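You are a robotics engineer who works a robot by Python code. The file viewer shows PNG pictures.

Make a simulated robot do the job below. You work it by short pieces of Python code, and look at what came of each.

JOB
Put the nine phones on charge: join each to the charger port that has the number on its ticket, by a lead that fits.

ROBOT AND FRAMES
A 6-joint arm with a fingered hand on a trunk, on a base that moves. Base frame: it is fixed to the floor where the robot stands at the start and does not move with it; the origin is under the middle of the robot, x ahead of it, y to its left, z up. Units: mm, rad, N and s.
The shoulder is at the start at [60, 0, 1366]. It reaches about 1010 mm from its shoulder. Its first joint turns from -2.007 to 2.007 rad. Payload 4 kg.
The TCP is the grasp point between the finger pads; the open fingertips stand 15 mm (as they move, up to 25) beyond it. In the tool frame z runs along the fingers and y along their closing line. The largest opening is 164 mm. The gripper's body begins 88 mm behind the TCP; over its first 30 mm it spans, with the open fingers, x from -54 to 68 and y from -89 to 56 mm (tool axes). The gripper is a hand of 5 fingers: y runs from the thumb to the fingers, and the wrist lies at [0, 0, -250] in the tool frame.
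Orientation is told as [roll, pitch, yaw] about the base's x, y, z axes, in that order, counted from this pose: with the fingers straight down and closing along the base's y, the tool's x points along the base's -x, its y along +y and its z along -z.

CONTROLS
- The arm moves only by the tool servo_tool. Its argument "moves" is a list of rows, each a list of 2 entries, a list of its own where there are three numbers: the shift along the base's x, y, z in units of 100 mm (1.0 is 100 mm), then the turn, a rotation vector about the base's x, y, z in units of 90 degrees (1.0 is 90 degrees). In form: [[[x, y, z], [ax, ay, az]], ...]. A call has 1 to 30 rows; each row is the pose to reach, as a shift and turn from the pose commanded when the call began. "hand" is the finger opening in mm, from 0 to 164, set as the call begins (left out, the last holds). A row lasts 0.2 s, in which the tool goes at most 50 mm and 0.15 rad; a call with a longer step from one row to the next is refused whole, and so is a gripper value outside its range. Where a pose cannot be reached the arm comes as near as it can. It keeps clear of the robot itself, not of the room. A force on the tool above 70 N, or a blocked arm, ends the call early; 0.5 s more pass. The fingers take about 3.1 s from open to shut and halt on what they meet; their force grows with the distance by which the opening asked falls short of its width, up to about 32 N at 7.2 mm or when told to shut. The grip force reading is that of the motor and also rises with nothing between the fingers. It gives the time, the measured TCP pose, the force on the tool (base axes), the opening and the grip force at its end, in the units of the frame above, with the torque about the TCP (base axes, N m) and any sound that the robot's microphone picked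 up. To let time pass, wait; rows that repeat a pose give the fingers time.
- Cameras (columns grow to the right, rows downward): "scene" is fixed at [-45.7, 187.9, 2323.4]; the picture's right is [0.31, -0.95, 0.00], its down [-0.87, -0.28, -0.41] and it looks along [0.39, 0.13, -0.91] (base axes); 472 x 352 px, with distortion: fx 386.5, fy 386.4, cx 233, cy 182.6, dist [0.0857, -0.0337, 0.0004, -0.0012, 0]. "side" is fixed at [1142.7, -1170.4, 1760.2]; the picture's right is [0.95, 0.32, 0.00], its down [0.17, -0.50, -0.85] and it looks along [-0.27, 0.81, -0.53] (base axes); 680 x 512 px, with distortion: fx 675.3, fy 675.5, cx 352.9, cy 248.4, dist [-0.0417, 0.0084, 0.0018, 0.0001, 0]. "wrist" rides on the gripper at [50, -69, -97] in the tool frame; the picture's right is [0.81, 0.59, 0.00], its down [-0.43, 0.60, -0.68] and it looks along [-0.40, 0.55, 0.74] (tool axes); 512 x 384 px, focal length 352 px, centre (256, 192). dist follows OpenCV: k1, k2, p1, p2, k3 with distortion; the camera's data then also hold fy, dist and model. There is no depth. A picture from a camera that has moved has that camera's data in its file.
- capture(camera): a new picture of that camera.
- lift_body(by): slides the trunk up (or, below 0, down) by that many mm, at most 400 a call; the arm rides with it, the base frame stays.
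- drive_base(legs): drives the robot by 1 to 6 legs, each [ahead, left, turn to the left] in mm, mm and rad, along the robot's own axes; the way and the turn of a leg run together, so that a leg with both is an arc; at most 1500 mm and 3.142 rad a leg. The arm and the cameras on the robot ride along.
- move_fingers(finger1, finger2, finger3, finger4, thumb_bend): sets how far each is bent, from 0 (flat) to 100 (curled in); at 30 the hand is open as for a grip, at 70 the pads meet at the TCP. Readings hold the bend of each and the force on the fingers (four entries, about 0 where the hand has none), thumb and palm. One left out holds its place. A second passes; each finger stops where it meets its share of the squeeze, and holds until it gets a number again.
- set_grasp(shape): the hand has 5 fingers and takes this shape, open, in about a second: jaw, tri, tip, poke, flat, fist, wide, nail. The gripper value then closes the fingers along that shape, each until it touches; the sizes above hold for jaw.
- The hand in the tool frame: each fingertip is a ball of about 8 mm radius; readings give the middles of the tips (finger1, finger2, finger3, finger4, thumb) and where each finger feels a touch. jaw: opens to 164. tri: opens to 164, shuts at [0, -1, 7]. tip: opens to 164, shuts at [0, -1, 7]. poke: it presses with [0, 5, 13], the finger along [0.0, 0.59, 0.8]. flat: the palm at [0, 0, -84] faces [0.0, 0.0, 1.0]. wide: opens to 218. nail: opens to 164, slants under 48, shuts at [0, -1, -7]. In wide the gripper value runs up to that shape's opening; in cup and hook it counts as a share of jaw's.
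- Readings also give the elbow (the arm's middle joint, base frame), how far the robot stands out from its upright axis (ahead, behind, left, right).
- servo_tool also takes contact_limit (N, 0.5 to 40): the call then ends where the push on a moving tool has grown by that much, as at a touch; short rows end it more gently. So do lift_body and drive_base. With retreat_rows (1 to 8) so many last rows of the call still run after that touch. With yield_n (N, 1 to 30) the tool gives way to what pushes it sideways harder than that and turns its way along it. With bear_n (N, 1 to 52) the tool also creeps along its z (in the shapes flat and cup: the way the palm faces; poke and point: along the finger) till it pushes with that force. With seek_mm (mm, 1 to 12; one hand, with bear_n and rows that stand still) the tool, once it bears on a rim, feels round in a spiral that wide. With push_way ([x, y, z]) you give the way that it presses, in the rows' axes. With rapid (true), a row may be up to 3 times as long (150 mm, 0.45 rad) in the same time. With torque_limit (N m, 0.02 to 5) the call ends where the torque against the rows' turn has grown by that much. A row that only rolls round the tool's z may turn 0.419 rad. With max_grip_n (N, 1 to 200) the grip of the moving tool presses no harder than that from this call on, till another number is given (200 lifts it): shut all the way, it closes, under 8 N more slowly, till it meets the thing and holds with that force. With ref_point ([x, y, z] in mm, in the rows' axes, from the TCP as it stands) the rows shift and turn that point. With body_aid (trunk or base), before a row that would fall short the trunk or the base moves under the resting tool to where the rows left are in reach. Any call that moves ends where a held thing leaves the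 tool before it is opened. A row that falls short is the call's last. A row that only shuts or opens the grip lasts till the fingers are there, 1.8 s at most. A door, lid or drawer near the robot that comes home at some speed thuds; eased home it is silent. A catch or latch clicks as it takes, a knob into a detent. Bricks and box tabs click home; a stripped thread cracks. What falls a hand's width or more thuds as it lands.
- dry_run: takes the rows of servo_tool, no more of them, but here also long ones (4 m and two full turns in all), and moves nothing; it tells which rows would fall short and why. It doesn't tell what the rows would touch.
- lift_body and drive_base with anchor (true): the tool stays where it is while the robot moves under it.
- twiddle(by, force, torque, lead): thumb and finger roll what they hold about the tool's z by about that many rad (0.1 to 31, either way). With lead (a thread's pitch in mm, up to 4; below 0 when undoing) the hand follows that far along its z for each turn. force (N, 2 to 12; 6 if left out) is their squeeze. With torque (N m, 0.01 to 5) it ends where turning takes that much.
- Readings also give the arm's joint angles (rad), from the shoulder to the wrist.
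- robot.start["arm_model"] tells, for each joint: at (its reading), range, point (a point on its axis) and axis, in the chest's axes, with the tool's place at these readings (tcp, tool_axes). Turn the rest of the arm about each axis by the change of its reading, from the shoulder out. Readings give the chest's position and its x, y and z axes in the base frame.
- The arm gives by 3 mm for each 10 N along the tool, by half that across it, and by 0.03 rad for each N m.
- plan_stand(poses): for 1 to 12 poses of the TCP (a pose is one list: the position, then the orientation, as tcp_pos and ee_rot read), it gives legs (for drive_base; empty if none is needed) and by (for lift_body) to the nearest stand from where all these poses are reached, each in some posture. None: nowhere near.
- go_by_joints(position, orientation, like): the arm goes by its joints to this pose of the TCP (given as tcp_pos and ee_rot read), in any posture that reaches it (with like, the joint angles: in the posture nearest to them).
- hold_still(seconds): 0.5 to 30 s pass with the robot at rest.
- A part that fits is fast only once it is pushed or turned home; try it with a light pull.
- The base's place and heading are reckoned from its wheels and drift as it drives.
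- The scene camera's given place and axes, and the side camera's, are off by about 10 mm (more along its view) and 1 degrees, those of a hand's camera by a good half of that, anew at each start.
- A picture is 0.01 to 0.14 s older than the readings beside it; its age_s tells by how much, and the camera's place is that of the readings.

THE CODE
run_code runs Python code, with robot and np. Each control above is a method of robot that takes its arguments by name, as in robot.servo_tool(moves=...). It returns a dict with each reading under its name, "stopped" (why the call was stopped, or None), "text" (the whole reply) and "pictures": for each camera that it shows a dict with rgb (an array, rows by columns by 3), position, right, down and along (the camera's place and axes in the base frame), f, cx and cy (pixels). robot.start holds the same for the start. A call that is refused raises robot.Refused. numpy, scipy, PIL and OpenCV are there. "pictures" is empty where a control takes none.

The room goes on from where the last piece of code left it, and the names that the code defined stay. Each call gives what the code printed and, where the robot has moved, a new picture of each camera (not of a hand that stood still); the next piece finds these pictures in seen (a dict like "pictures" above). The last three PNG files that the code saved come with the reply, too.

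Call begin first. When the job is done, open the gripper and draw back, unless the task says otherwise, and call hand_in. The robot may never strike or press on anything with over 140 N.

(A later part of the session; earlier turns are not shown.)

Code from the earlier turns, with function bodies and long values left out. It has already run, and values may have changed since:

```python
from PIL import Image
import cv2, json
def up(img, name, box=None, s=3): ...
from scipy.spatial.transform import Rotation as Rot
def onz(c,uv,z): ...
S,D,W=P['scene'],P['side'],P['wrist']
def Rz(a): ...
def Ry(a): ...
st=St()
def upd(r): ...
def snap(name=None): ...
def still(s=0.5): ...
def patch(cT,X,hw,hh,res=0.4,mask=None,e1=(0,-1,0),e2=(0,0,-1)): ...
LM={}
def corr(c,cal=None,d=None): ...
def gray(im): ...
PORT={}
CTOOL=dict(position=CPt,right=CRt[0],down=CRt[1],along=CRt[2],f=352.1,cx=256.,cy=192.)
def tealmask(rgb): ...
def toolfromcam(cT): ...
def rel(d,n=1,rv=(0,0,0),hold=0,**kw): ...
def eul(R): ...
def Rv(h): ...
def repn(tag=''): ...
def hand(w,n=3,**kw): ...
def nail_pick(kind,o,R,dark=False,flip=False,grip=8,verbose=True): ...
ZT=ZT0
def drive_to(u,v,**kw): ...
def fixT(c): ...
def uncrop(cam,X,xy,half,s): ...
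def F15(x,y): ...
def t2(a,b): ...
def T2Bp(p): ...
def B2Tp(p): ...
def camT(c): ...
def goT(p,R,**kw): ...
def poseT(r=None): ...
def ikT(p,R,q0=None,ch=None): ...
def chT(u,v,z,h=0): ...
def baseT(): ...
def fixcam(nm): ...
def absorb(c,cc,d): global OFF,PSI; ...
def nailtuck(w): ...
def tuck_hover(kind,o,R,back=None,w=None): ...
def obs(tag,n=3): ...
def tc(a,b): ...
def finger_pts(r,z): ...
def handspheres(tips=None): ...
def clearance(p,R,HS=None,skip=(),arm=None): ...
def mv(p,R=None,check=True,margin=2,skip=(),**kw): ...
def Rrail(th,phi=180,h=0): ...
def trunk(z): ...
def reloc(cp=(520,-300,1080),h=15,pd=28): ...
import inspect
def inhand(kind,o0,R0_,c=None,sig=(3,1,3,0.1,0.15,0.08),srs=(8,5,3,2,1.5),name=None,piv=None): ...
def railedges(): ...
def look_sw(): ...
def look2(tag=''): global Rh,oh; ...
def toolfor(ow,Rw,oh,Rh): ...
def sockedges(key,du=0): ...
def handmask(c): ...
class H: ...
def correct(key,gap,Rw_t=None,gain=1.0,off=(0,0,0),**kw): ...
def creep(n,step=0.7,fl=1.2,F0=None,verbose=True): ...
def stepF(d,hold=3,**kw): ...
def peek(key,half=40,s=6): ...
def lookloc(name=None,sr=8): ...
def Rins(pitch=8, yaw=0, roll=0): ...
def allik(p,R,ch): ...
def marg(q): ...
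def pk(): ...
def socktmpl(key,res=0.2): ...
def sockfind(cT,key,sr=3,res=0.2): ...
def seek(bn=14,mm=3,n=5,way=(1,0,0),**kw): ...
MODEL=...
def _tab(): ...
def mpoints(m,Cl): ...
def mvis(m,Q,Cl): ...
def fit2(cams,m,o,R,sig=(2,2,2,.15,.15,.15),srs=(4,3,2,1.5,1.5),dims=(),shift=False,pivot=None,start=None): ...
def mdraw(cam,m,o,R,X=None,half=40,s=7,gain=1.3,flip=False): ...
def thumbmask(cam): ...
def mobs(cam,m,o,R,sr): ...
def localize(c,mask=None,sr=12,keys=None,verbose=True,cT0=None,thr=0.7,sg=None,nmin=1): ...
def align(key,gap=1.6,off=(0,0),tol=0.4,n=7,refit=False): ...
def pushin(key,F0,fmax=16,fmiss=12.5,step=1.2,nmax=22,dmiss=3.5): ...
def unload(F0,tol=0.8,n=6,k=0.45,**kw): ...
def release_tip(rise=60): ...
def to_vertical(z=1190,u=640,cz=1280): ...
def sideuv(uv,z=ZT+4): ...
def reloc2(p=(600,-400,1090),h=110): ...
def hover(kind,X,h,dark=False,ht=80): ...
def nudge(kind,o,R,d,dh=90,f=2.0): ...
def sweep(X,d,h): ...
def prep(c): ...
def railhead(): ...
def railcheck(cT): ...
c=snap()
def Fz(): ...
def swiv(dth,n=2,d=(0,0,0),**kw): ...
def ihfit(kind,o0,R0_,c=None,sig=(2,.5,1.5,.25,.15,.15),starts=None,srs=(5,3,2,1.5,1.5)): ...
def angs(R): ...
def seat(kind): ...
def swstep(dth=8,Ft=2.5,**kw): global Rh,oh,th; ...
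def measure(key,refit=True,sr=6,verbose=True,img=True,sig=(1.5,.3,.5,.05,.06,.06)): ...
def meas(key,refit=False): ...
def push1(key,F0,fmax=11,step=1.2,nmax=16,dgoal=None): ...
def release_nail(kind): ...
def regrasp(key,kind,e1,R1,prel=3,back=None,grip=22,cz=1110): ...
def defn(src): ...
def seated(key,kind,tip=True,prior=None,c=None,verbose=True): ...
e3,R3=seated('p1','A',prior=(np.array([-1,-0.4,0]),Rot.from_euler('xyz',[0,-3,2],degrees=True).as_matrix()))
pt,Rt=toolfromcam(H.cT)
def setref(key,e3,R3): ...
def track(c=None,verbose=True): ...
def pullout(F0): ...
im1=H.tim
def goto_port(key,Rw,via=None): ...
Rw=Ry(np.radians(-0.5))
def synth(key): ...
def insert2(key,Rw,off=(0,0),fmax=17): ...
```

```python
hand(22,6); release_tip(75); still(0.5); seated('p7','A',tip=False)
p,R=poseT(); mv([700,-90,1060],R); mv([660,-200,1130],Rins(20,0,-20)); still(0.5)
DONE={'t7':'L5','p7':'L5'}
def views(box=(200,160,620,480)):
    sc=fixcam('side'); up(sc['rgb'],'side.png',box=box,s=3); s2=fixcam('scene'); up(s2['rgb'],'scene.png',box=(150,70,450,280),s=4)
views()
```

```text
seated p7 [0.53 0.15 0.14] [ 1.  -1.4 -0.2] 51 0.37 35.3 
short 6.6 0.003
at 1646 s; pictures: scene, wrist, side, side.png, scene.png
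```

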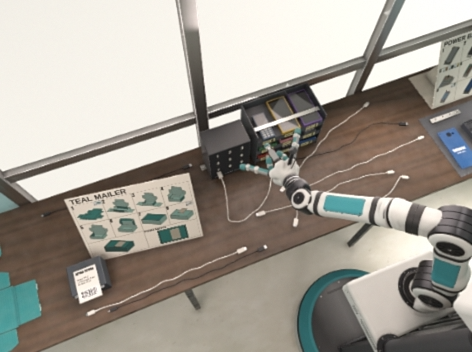

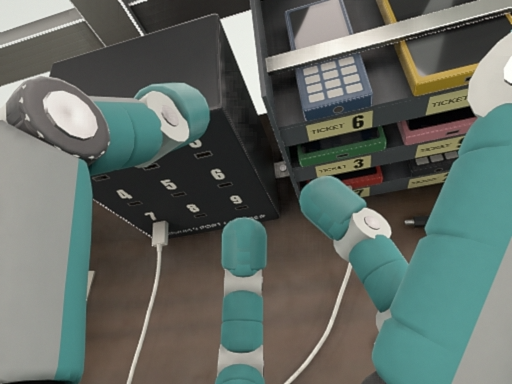

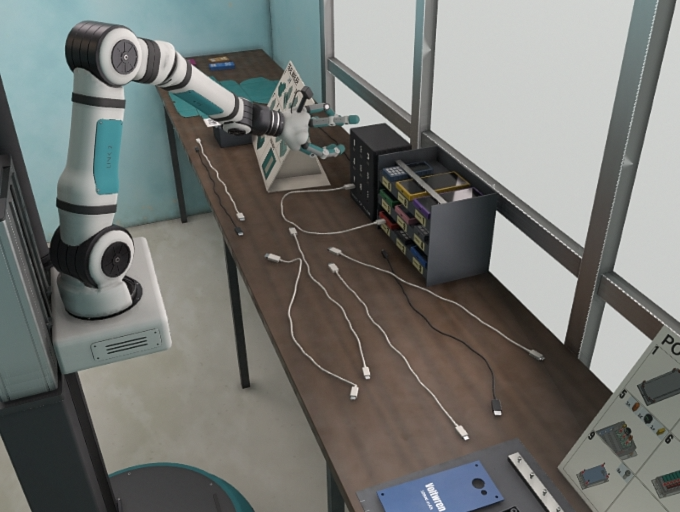

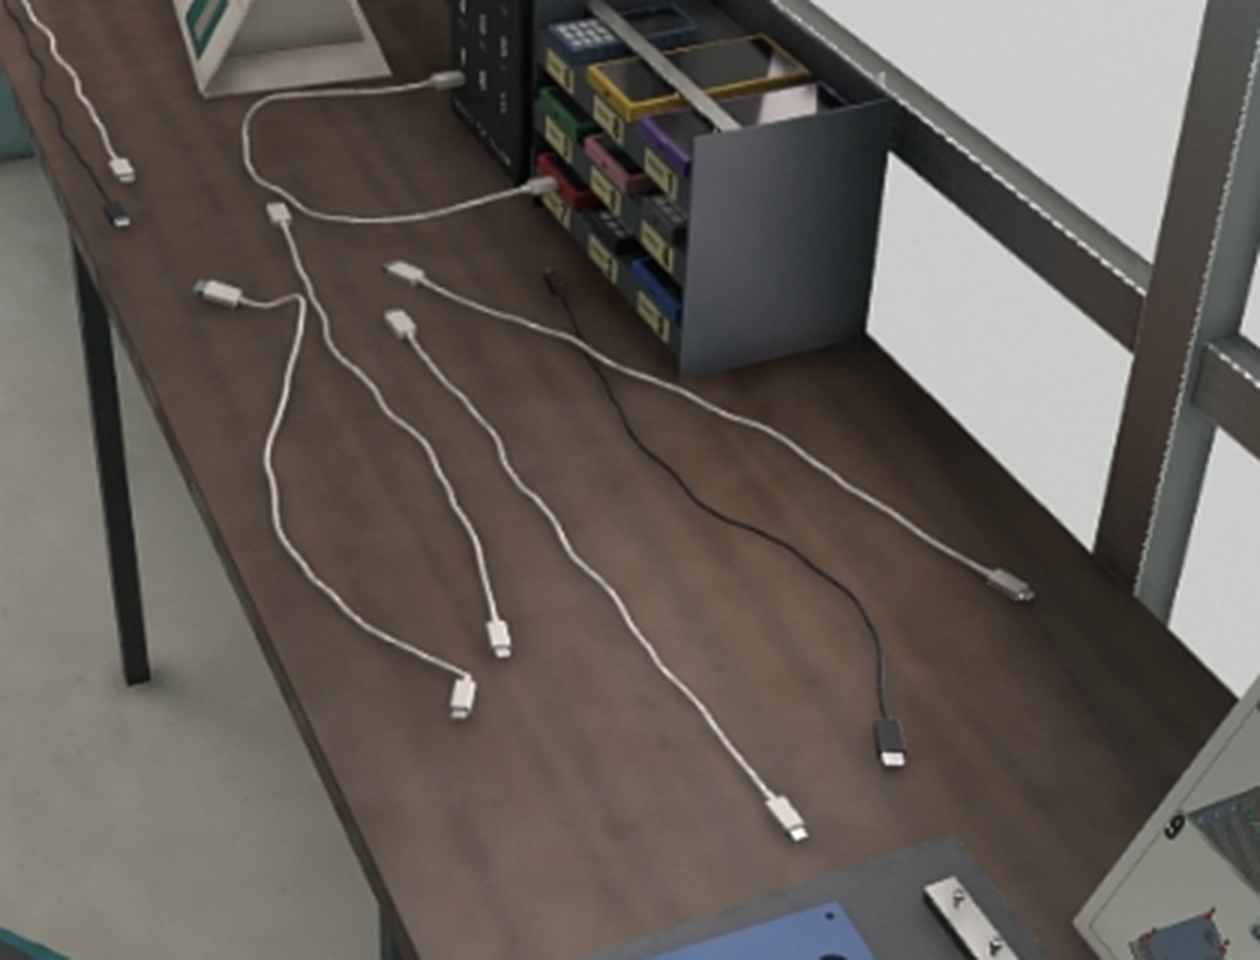

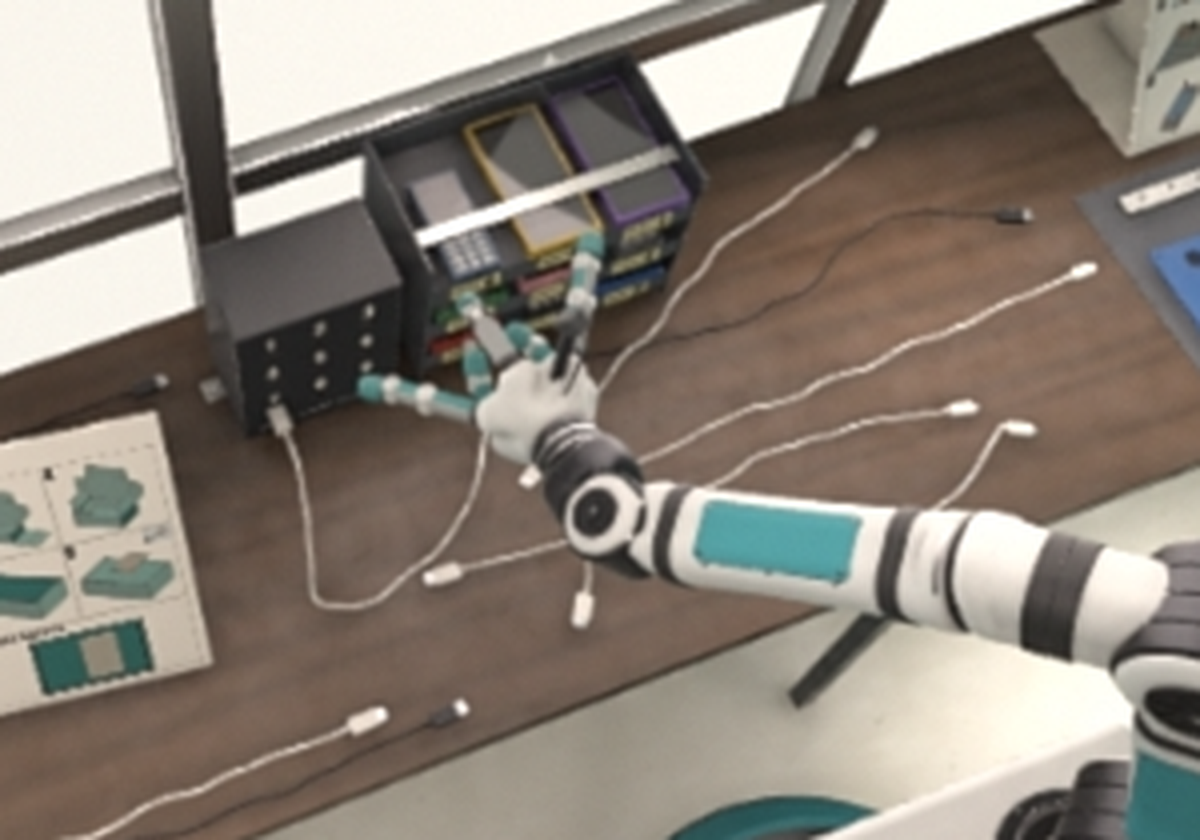

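```python
def to_vertical(z=1190,u=640,cz=1280):
    p,R=poseT(); mv([min(p[0],u+20),p[1],max(p[2],1120)],R); vb=B2Tp(st.r['chest position'])[1]
    mv([u,vb,z],Rrail(72,0)); trunk(cz); mv([u,vb,z-30],Rv(0)); upd(robot.set_grasp(shape='nail')); hand(70,3,max_grip_n=200); print('vertical',st.r['joint angles'])
def sidepl(a,b_,box=(200,160),s=3):
    sc=fixcam('side'); A_=onz(sc,(box[0]+a[0]/s,box[1]+a[1]/s),ZT+4); B_=onz(sc,(box[0]+b_[0]/s,box[1]+b_[1]/s),ZT+4); h=np.degrees(np.arctan2(*(B_-A_)[1::-1])); return A_*0.6+B_*0.4+[-5,-2,0],h
X,h=sidepl((888,718),(894,768)); print(X,h)
to_vertical(); mv([660,-640,1100],Rv(-50)); H.dark=True; o,R=hover('A',X,h,dark=True); Image.fromarray(H.im).save('ih.png'); print(st.r['joint angles'])
```

```text
[ 712.37 -886.09  855.3 ] -116.68780740372726
vertical [-0.002, 0.463, 0.0, 1.616, 0.002, 1.058, 1.571]
Traceback (most recent call last):
  File "code149", line 8, in <module>
    to_vertical(); mv([660,-640,1100],Rv(-50)); H.dark=True; o,R=hover('A',X,h,dark=True); Image.fromarray(H.im).save('ih.png'); print(st.r['joint angles'])
                                                                 ~~~~~^^^^^^^^^^^^^^^^^^^
  File "code130", line 9, in hover
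    mv([p[0],p[1],max(p0[2]-60,ZT+ht+60)],Rt); mv(p,Rt,hand=70); still(0.7); cT=corr(snap())
    ~~^^^^^^^^^^^^^^^^^^^^^^^^^^^^^^^^^^^^^^^
  File "code80", line 37, in mv
    if w>1.5 or mj>0.8: raise RuntimeError(f'unreachable {w:.1f} {mj:.2f} {q}')
                        ^^^^^^^^^^^^^^^^^^^^^^^^^^^^^^^^^^^^^^^^^^^^^^^^^^^^^^^
RuntimeError: unreachable 17.1 0.33 [0.59 1.4  0.   0.29 0.01 1.41 3.  ]
at 1662 s; pictures: scene, wrist, side
```

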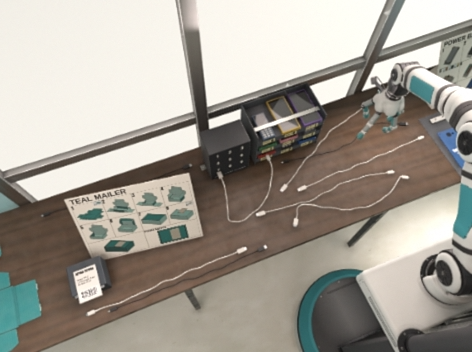

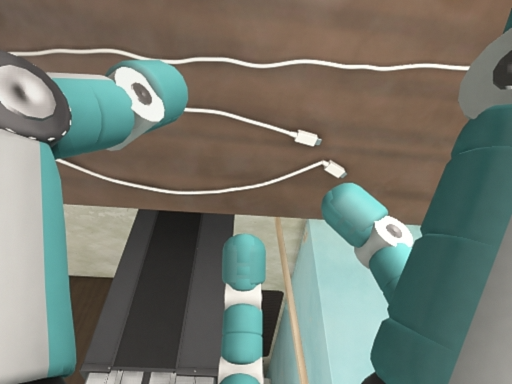

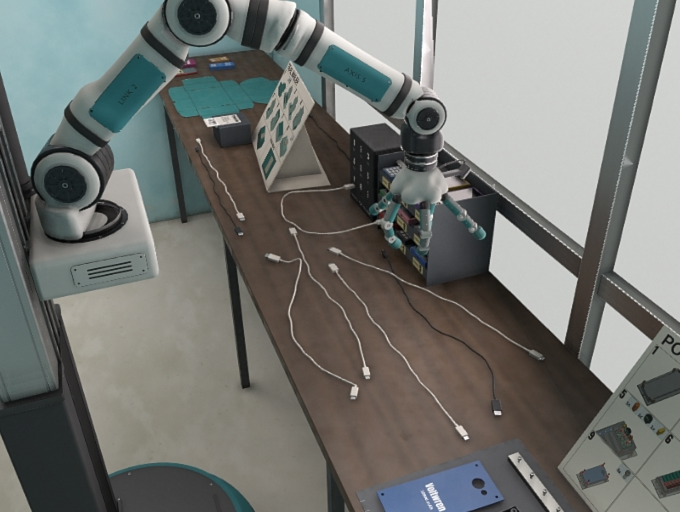

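```python
defn(inspect.getsource(hover).replace("def hover(kind,X,h,dark=False,ht=80):","def hover(kind,X,h,dark=False,ht=80,flip=False):").replace("Rt=Rv(h);","Rt=Rv(h+180*flip);"))
mv([640,-600,1130],Rv(20)); drive_to(20,-700); print(baseT(),st.r['stopped'])
mv([640,-840,1060],Rv(63)); o,R=hover('A',X,h,dark=True,flip=True); Image.fromarray(H.im).save('ih.png'); print(st.r['joint angles'])
```

```text
[  23.43 -699.53   -0.28] None
short 4.5 0.008
plug [ 702.75 -897.03  854.94] -108.1801520969954 15 0.49
[0.244, 1.0, 0.0, 1.342, 0.007, 0.798, 0.206]
at 1672 s; pictures: scene, wrist, side, ih.png
```

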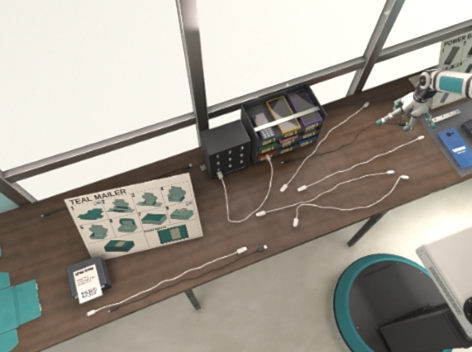

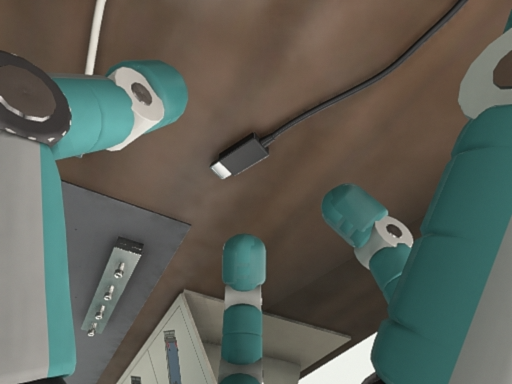

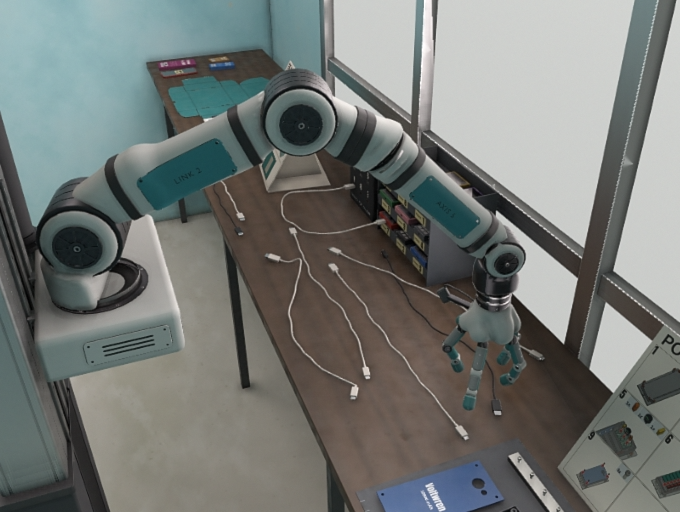

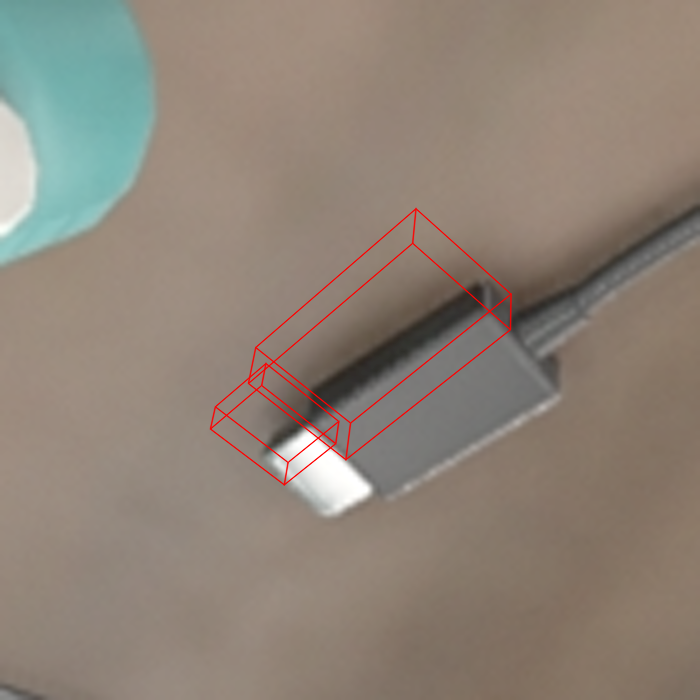

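```python
def findplug(cT,kind,o,h,dark=False,sr=20,hr=32):
    g=MODEL[kind]; c0=np.array(o[:2])-g['L']/2*np.array([np.cos(np.radians(h)),np.sin(np.radians(h))]); cand=[]; res=0.5; prep(cT)
    for hh in np.arange(h-hr,h+hr+1,4):
        d=np.array([np.cos(np.radians(hh)),np.sin(np.radians(hh)),0]); l=np.array([-d[1],d[0],0])
        hw=round((g['L']/2+10)/res)*res; hv=round((g['w']/2+8)/res)*res
        im,bad=patch(cT,[c0[0],c0[1],ZT+g['h']/2],hw+sr,hv+sr,res,None,e1=d,e2=l); a=im.astype(np.float32)
        ch=(a[...,0]-a[...,2])/(a.sum(2)+20); tm=cv2.dilate(tealmask(im),np.ones((5,5),np.uint8))>0; t0=np.median(ch[~tm]); f=np.clip(1-ch/t0,0,0.8); f[tm|bad]=0.15
        xs,ys=np.meshgrid(np.arange(-hw,hw+1e-6,res),np.arange(-hv,hv+1e-6,res)); t=((np.abs(xs)<=g['L']/2+1)&(np.abs(ys)<=g['w']/2+1.5)).astype(np.float32)
        t[(xs>0)&(xs<g['L']/2+g['l'])&(np.abs(ys)<g['mw']/2+1)&(t==0)]=1; t[(xs<0)&(np.abs(ys)<3)&(t==0)]=1
        rr=cv2.matchTemplate(f,t,cv2.TM_CCOEFF); _,mx,_,(x,y)=cv2.minMaxLoc(rr)
        cand.append((mx,np.r_[c0,ZT+g['h']/2]+d*(x*res-sr+g['L']/2)+l*(y*res-sr),hh))
    cand.sort(key=lambda x:-x[0])
    o,R,m,info=max((fit2([cT],g,o_,Rz(np.radians(h_)),sig=(3,3,.1,.02,.01,.15),srs=(5,3,2,1.5)) for _,o_,h_ in cand[:3]),key=lambda r:r[3]['score'])
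    return o,R,g,info
def hover(kind,X,h,dark=False,ht=80,flip=False):
    Rt=Rv(h+180*flip); p=np.array([X[0],X[1],ZT+ht])-Rt@np.array([-20,25,0])*[1,1,0]; p0=poseT()[0]
    mv([p[0],p[1],max(p0[2]-60,ZT+ht+60)],Rt); mv(p,Rt,hand=70); still(0.7); return relook(kind,X,h)
def relook(kind,X,h,**kw):
    cT=corr(snap()); g=MODEL[kind]; o,R,_,info=findplug(cT,kind,np.array(X[:2])+g['L']/2*np.array([np.cos(np.radians(h)),np.sin(np.radians(h))]),h,**kw)
    print('plug',o.round(1),round(eul(R)[2],1),info['n'],info['rms'],info['score']); H.cT=cT; H.im=mdraw(cT,g,o,R,half=70,s=4,gain=1.2); return o,R
def nail_pick(kind,o,R,flip=False,grip=8,back=0.5,verbose=True):
    g=MODEL[kind]; h=eul(R)[2]; Rt=Rv(h+(180 if flip else 0)); cc=o-(g['L']/2+back)*R[:,0]; pt=np.array([cc[0],cc[1],ZT+22])-Rt@np.array([0,-1.2,0])
    mv(pt+[0,0,25],Rt,hand=round(g['w']+11),max_grip_n=200); still(1.5); mv(pt,Rt,check=False); still(0.7)
    cT=prep(corr(snap())); p_,R_=toolfromcam(cT)
    o2,R2,gg,info=fit2([cT],g,o,R,sig=(3,3,.1,.02,.01,.05),srs=(6,4,3,2,1.5))
    if info['score']>15 and np.linalg.norm(o2-o)<5: pt[:2]+=((o2-(g['L']/2+back)*R2[:,0])-cc)[:2]
    rel([pt[0]-p_[0],pt[1]-p_[1],ZT+4-p_[2]],3,hold=1)
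    rel([0,0,0],1,hold=7,bear_n=3)
    rel([0,0,0],1,hold=7,bear_n=3,hand=0,max_grip_n=5)
    rel([0,0,24],3,hold=1); rel([0,0,0],1,hold=3,max_grip_n=grip)
    if verbose: repn('picked')
    return st.r['grip_width']>g['w']-4.5 and st.r['finger forces'][4]>1.5
o,R=relook('A',X,h); Image.fromarray(H.im).save('ih.png')
```

```text
plug [ 710.8 -900.7  854.7] -113.8 92 0.46 59.0
at 1672 s; pictures: ih.png
```

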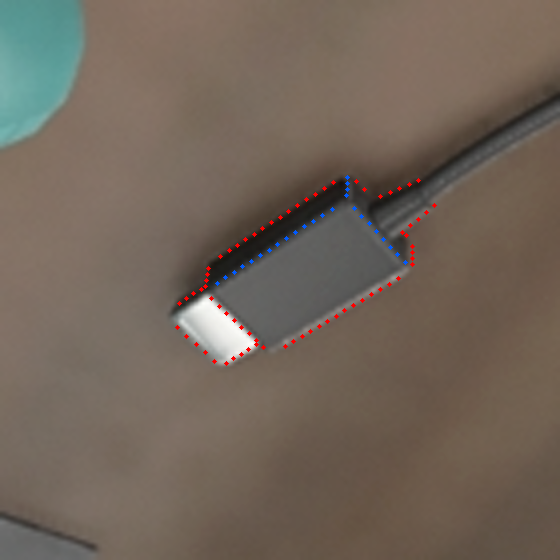

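```python
ok=nail_pick('A',o,R,flip=True); print(ok)
if ok:
    mv([690,-880,1000],Rv(70)); mv([640,-920,1150],Rv(90)); mv([630,-1000,1180],Rv(90),step=20); still(0.5); repn(); views((200,130,680,480))
```

```text
picked p [ 717.43 -890.14  873.7 ] w 16.2 gf 8.3 ff [0.0, 3.3, 3.7, 0.0, 7.2, 0.0] F [ 0.08 -0.21 -0.18] tips [8.7, 13.3, -7.7] [-8.6, 12.6, -8.5] [-0.6, -15.8, -8.2] [[8.9, 6.2, -3.9], [-9.0, 5.6, -4.8], [0.2, -10.4, -7.2]] 
True
 p [  631.93 -1000.19  1181.2 ] w 15.6 gf 8.4 ff [0.0, 4.0, 3.6, 0.0, 7.7, 0.0] F [-0.09  0.39 -0.27] tips [10.3, 12.7, -8.1] [-8.6, 12.6, -8.5] [0.3, -15.7, -6.3] [[9.2, 6.1, -4.0], [-9.0, 4.6, -4.1], [0.0, -10.0, -7.3]]
at 1688 s; pictures: scene, wrist, side, side.png, scene.png
```

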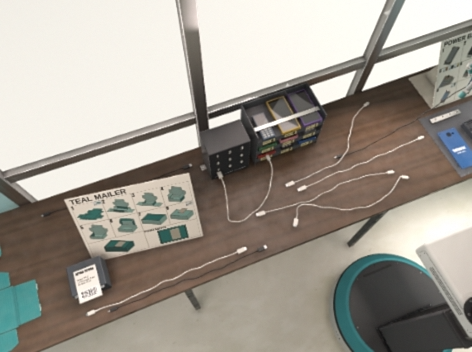

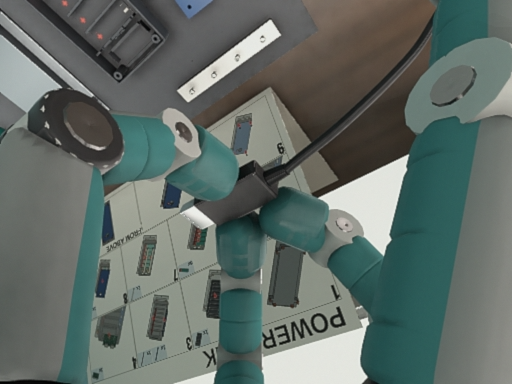

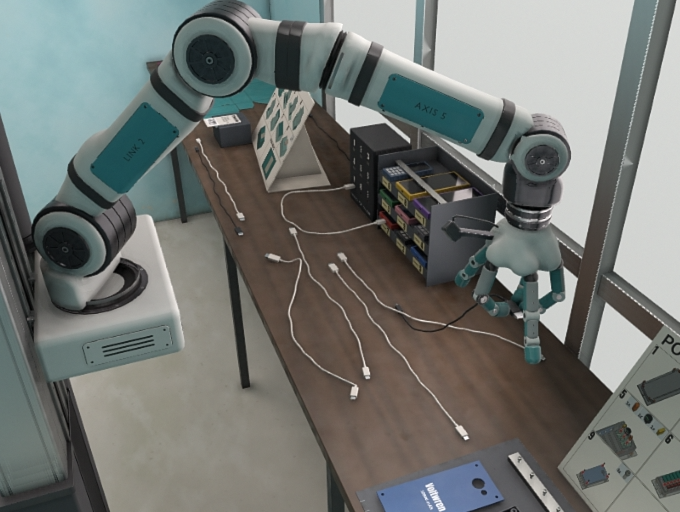

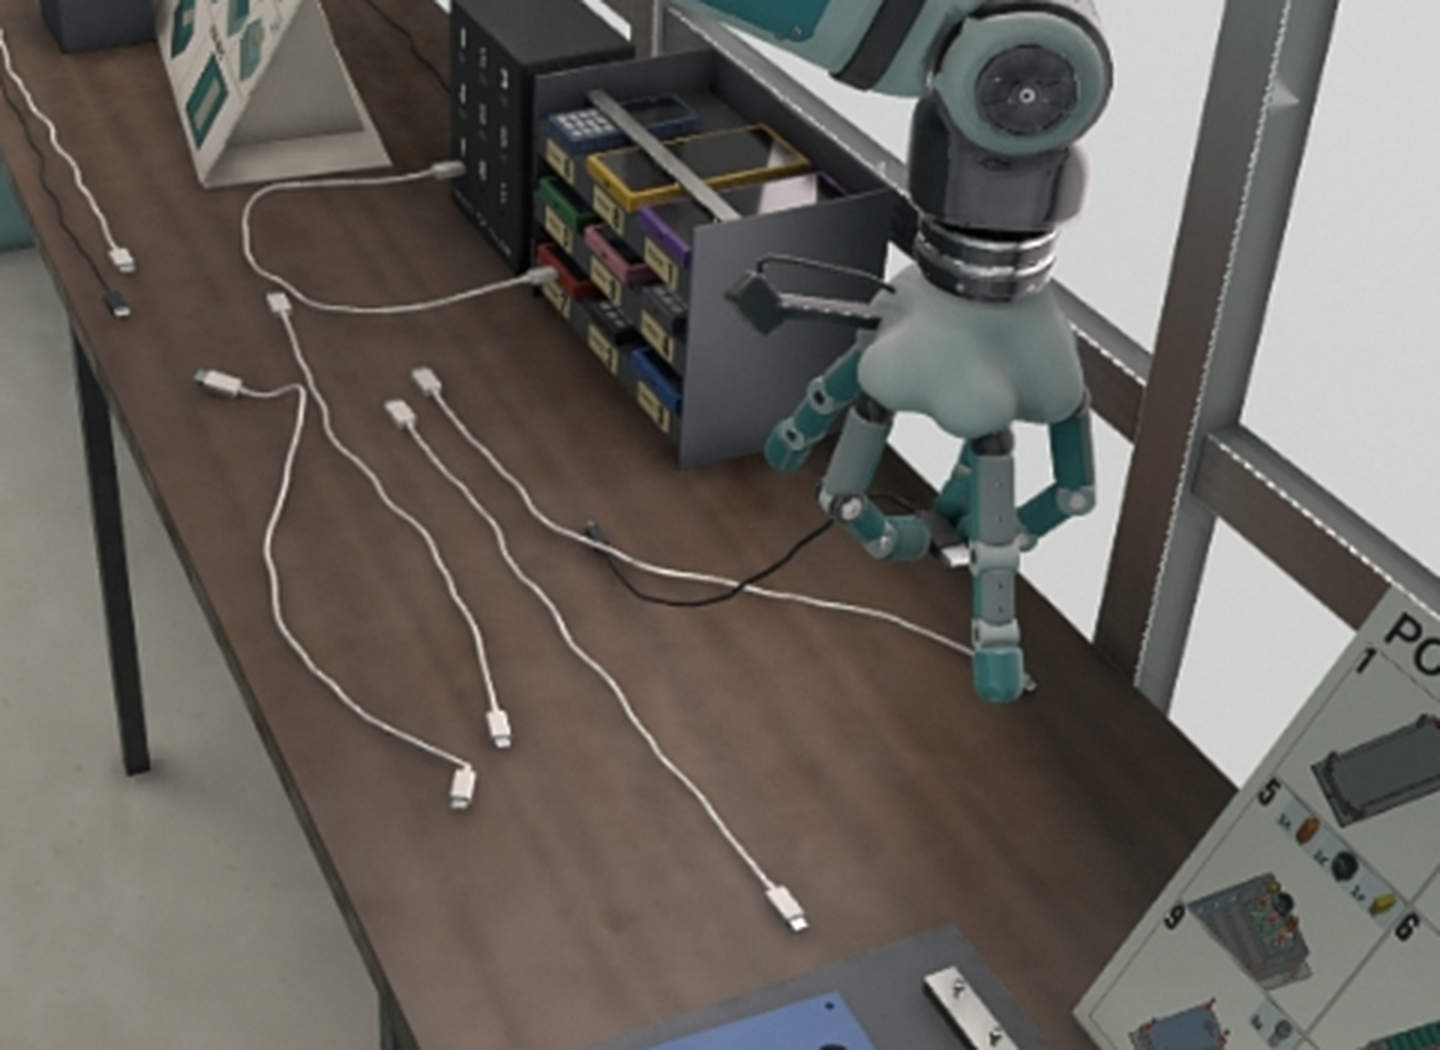

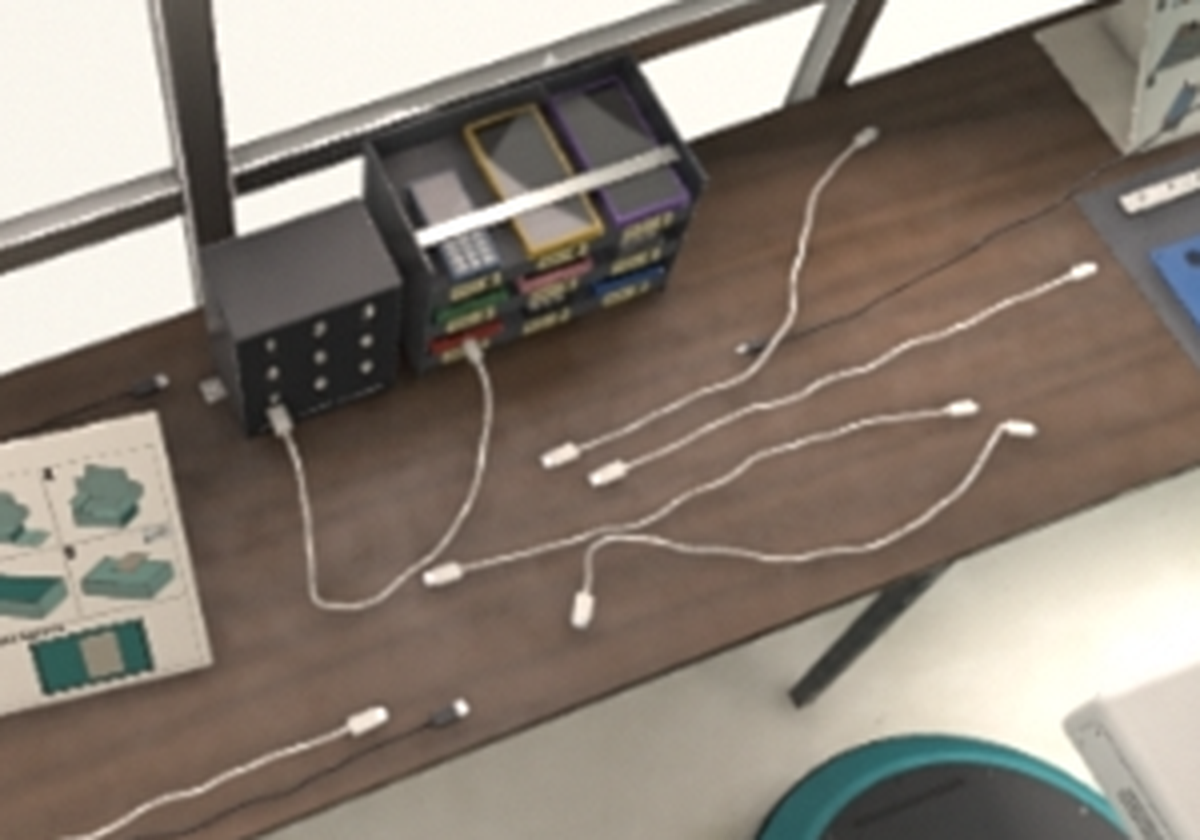

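```python
mv([635,-1060,1215],Rv(90),step=20); still(0.5)
sc=fixcam('side'); up(sc['rgb'],'a.png',box=(330,250,560,420),s=5)
mv([660,-1010,1150],Rv(95),step=20); mv([700,-970,1050],Rv(130),step=20); mv([750,-935,950],Rv(170),step=20); mv([800,-880,885],Rv(215),step=20); still(0.5); repn(); print(st.r['joint angles']); views((200,130,680,480))
```

```text
short 4.2 0.005
Traceback (most recent call last):
  File "code153", line 4, in <module>
    mv([660,-1010,1150],Rv(95),step=20); mv([700,-970,1050],Rv(130),step=20); mv([750,-935,950],Rv(170),step=20); mv([800,-880,885],Rv(215),step=20); still(0.5); repn(); print(st.r['joint angles']); views((200,130,680,480))
                                         ~~^^^^^^^^^^^^^^^^^^^^^^^^^^^^^^^^^
  File "code80", line 41, in mv
    if cl[0]<min(margin,c0-1.5): raise RuntimeError(f'clearance {cl}')
                                 ^^^^^^^^^^^^^^^^^^^^^^^^^^^^^^^^^^^^^
RuntimeError: clearance (-20.3, 'pbsign', 'finger4.2')
at 1693 s; pictures: scene, wrist, side, a.png
```

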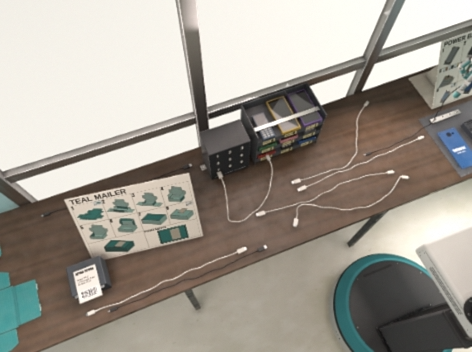

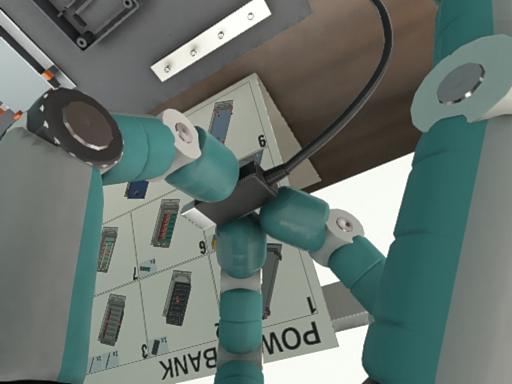

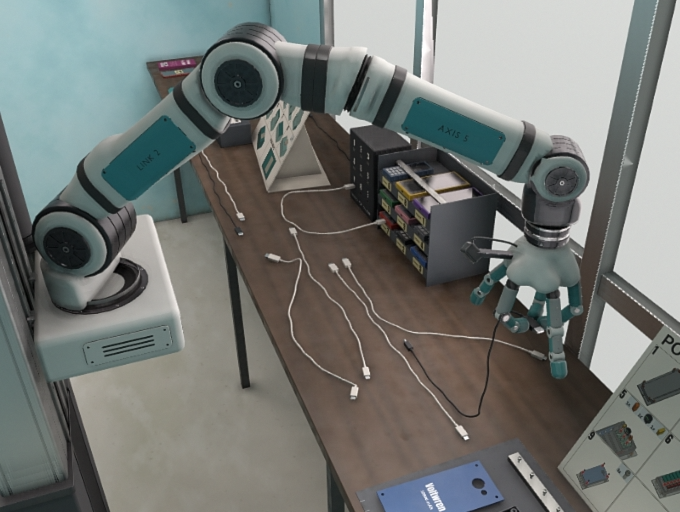

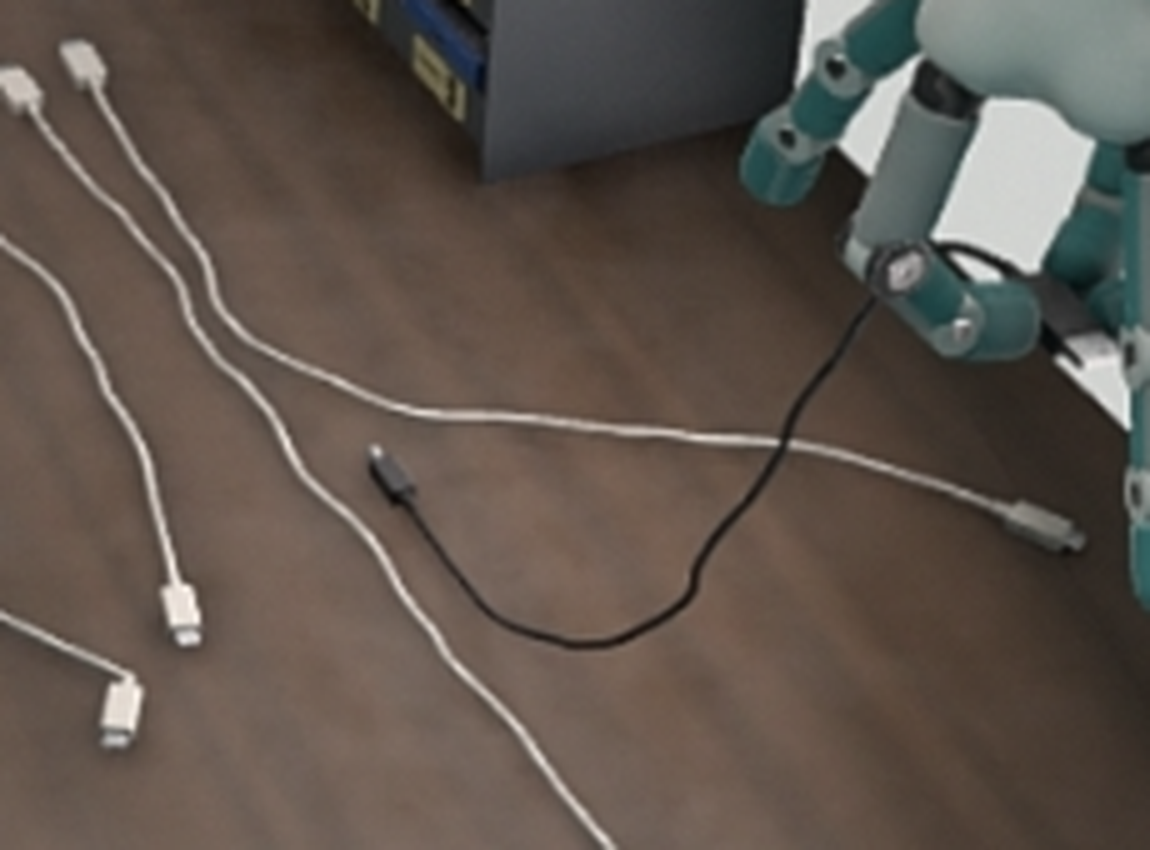

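```python
for P_,h_ in (([700,-1040,1200],95),([740,-1025,1200],95),([740,-900,1150],110),([760,-900,1020],150),([790,-895,930],190),([800,-870,885],215)):
    try: mv(P_,Rv(h_),step=20)
    except RuntimeError as e: print(P_,e)
still(0.5); repn(); print(st.r['joint angles']); views((200,130,680,480))
```

```text
[700, -1040, 1200] unreachable 1.9 0.06 [ 0.5   0.88  0.    0.84  0.    1.41 -0.59]
[740, -1025, 1200] unreachable 15.6 0.08 [ 0.46  0.94  0.    0.74 -0.    1.41 -0.54]
 p [ 800.82 -869.37  885.  ] w 15.9 gf 7.6 ff [0.0, 3.1, 3.7, 0.1, 7.3, 0.0] F [-0.2   0.35 -0.11] tips [7.8, 13.6, -9.0] [-8.0, 13.2, -7.7] [0.1, -15.4, -8.2] [[8.3, 6.5, -5.8], [-7.8, 6.8, -5.7], [0.0, -10.5, -7.3]] 
[0.23, 1.454, 0.0, 0.569, 0.007, 1.115, -2.412]
at 1701 s; pictures: scene, wrist, side, side.png, scene.png
```

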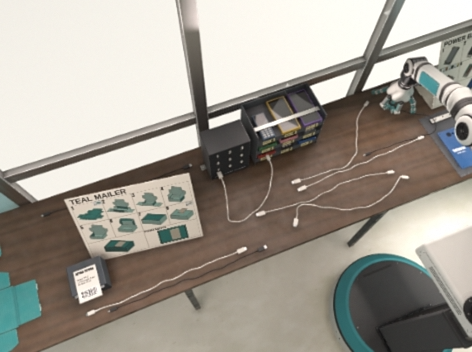

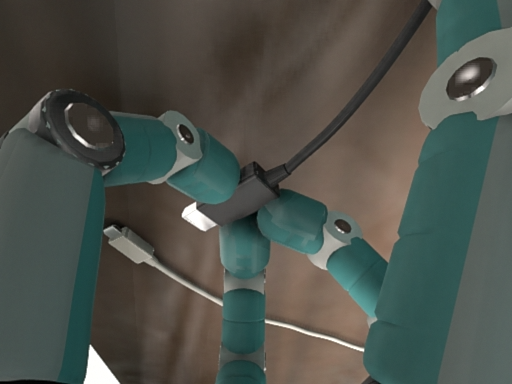

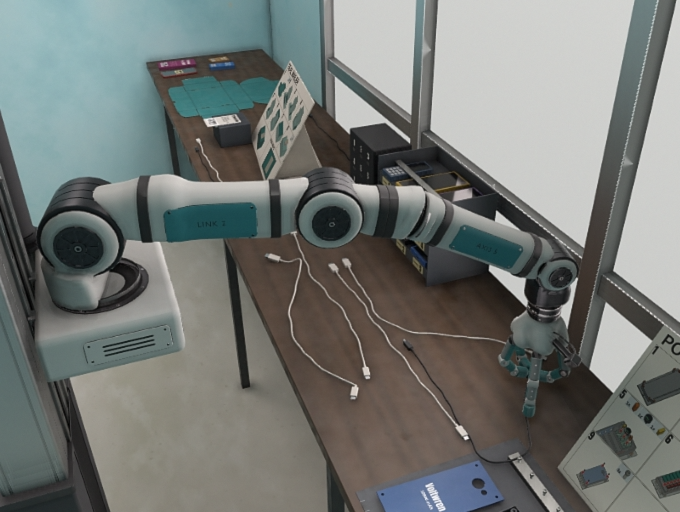

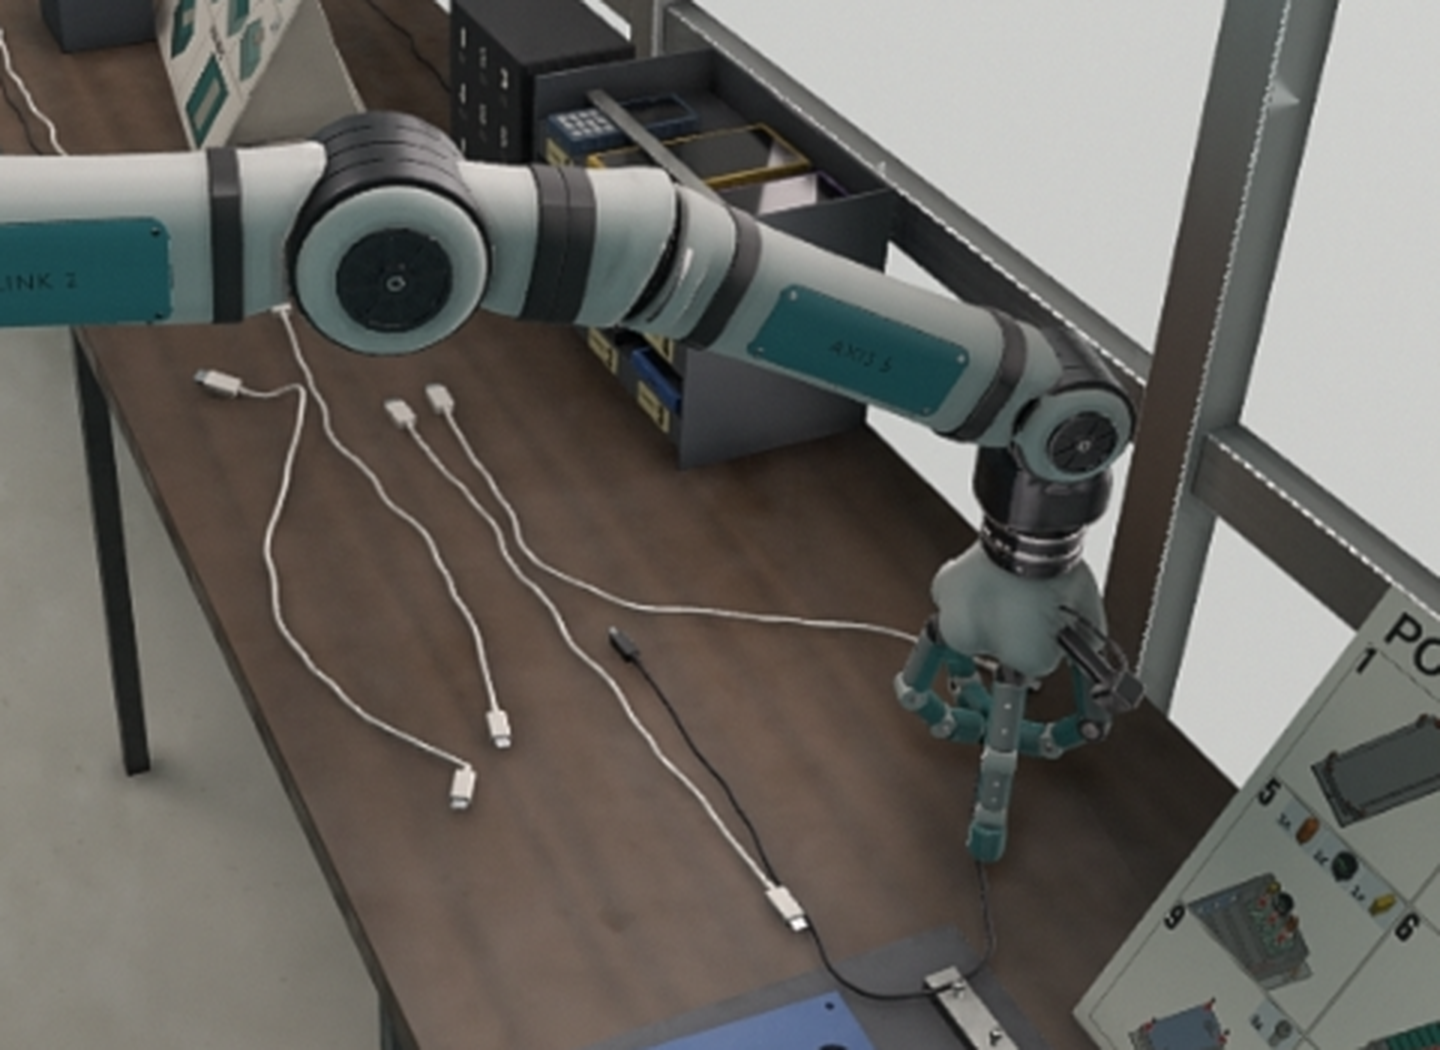

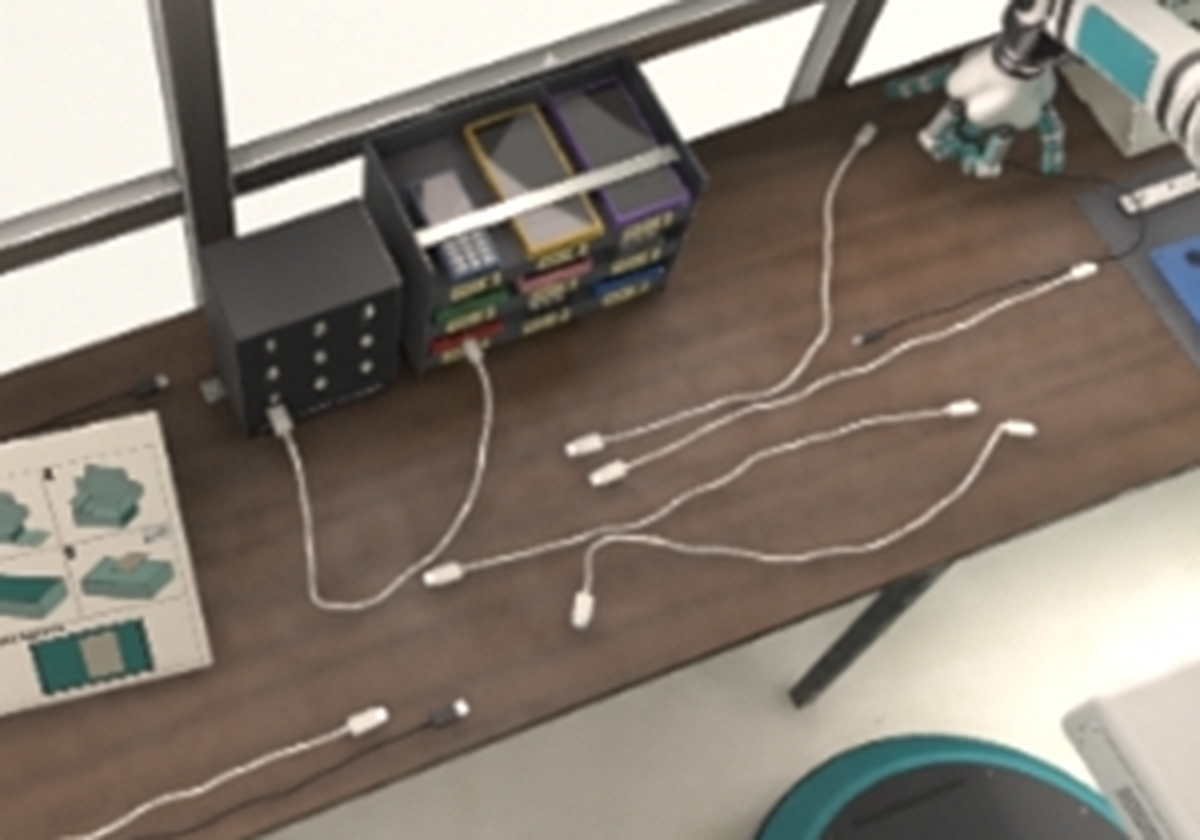

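```python
sc=fixcam('side'); im0=sc['rgb'][420:512,450:570].copy()
for P_,h_ in (([785,-900,960],210),([745,-950,1030],200),([715,-985,1100],190),([700,-990,1170],180)):
    mv(P_,Rv(h_),step=12)
still(0.5); sc=fixcam('side'); im1=sc['rgb'][420:512,450:570]
up(np.hstack([im0,im1,D['side']['rgb'][420:512,450:570] if 'side' in D and isinstance(D['side'],dict) else robot.start['pictures']['side']['rgb'][420:512,450:570]]),'a.png',s=5)
```

```text
Traceback (most recent call last):
  File "code155", line 4, in <module>
    mv(P_,Rv(h_),step=12)
    ~~^^^^^^^^^^^^^^^^^^^
  File "code80", line 41, in mv
    if cl[0]<min(margin,c0-1.5): raise RuntimeError(f'clearance {cl}')
                                 ^^^^^^^^^^^^^^^^^^^^^^^^^^^^^^^^^^^^^
RuntimeError: clearance (-8.6, 'pbsign', 'cam')
at 1702 s; pictures: scene, wrist, side
```

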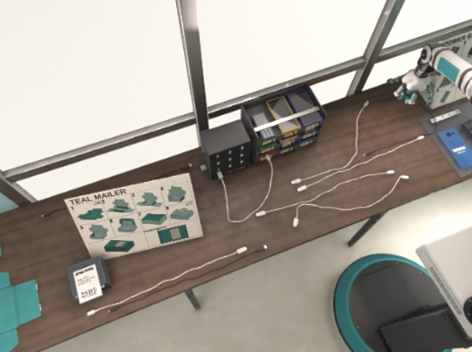

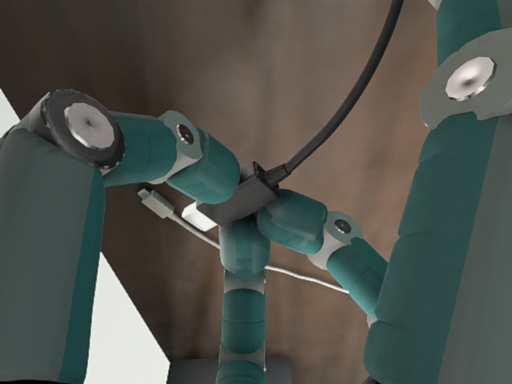

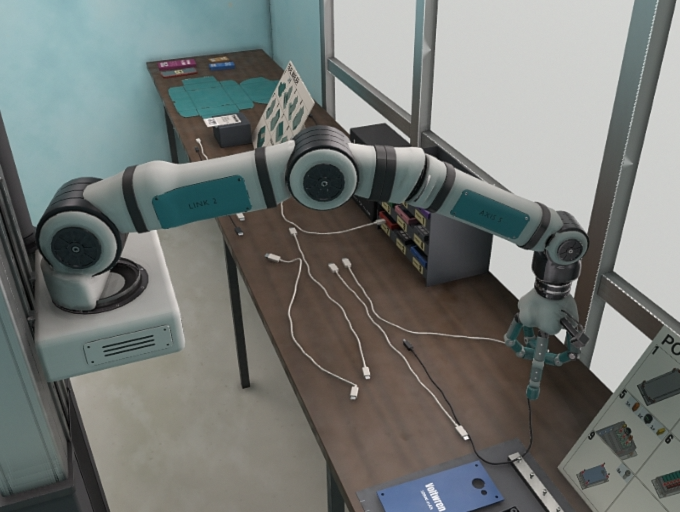

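```python
for P_,h_ in (([745,-920,1030],200),([705,-965,1090],190),([695,-985,1170],180)):
    mv(P_,Rv(h_),step=12)
still(0.5); sc=fixcam('side'); im1=sc['rgb'][420:512,450:570]
up(np.hstack([im0,im1,robot.start['pictures']['side']['rgb'][420:512,450:570]]),'a.png',s=5)
```

```text
at 1709 s; pictures: scene, wrist, side, a.png
```

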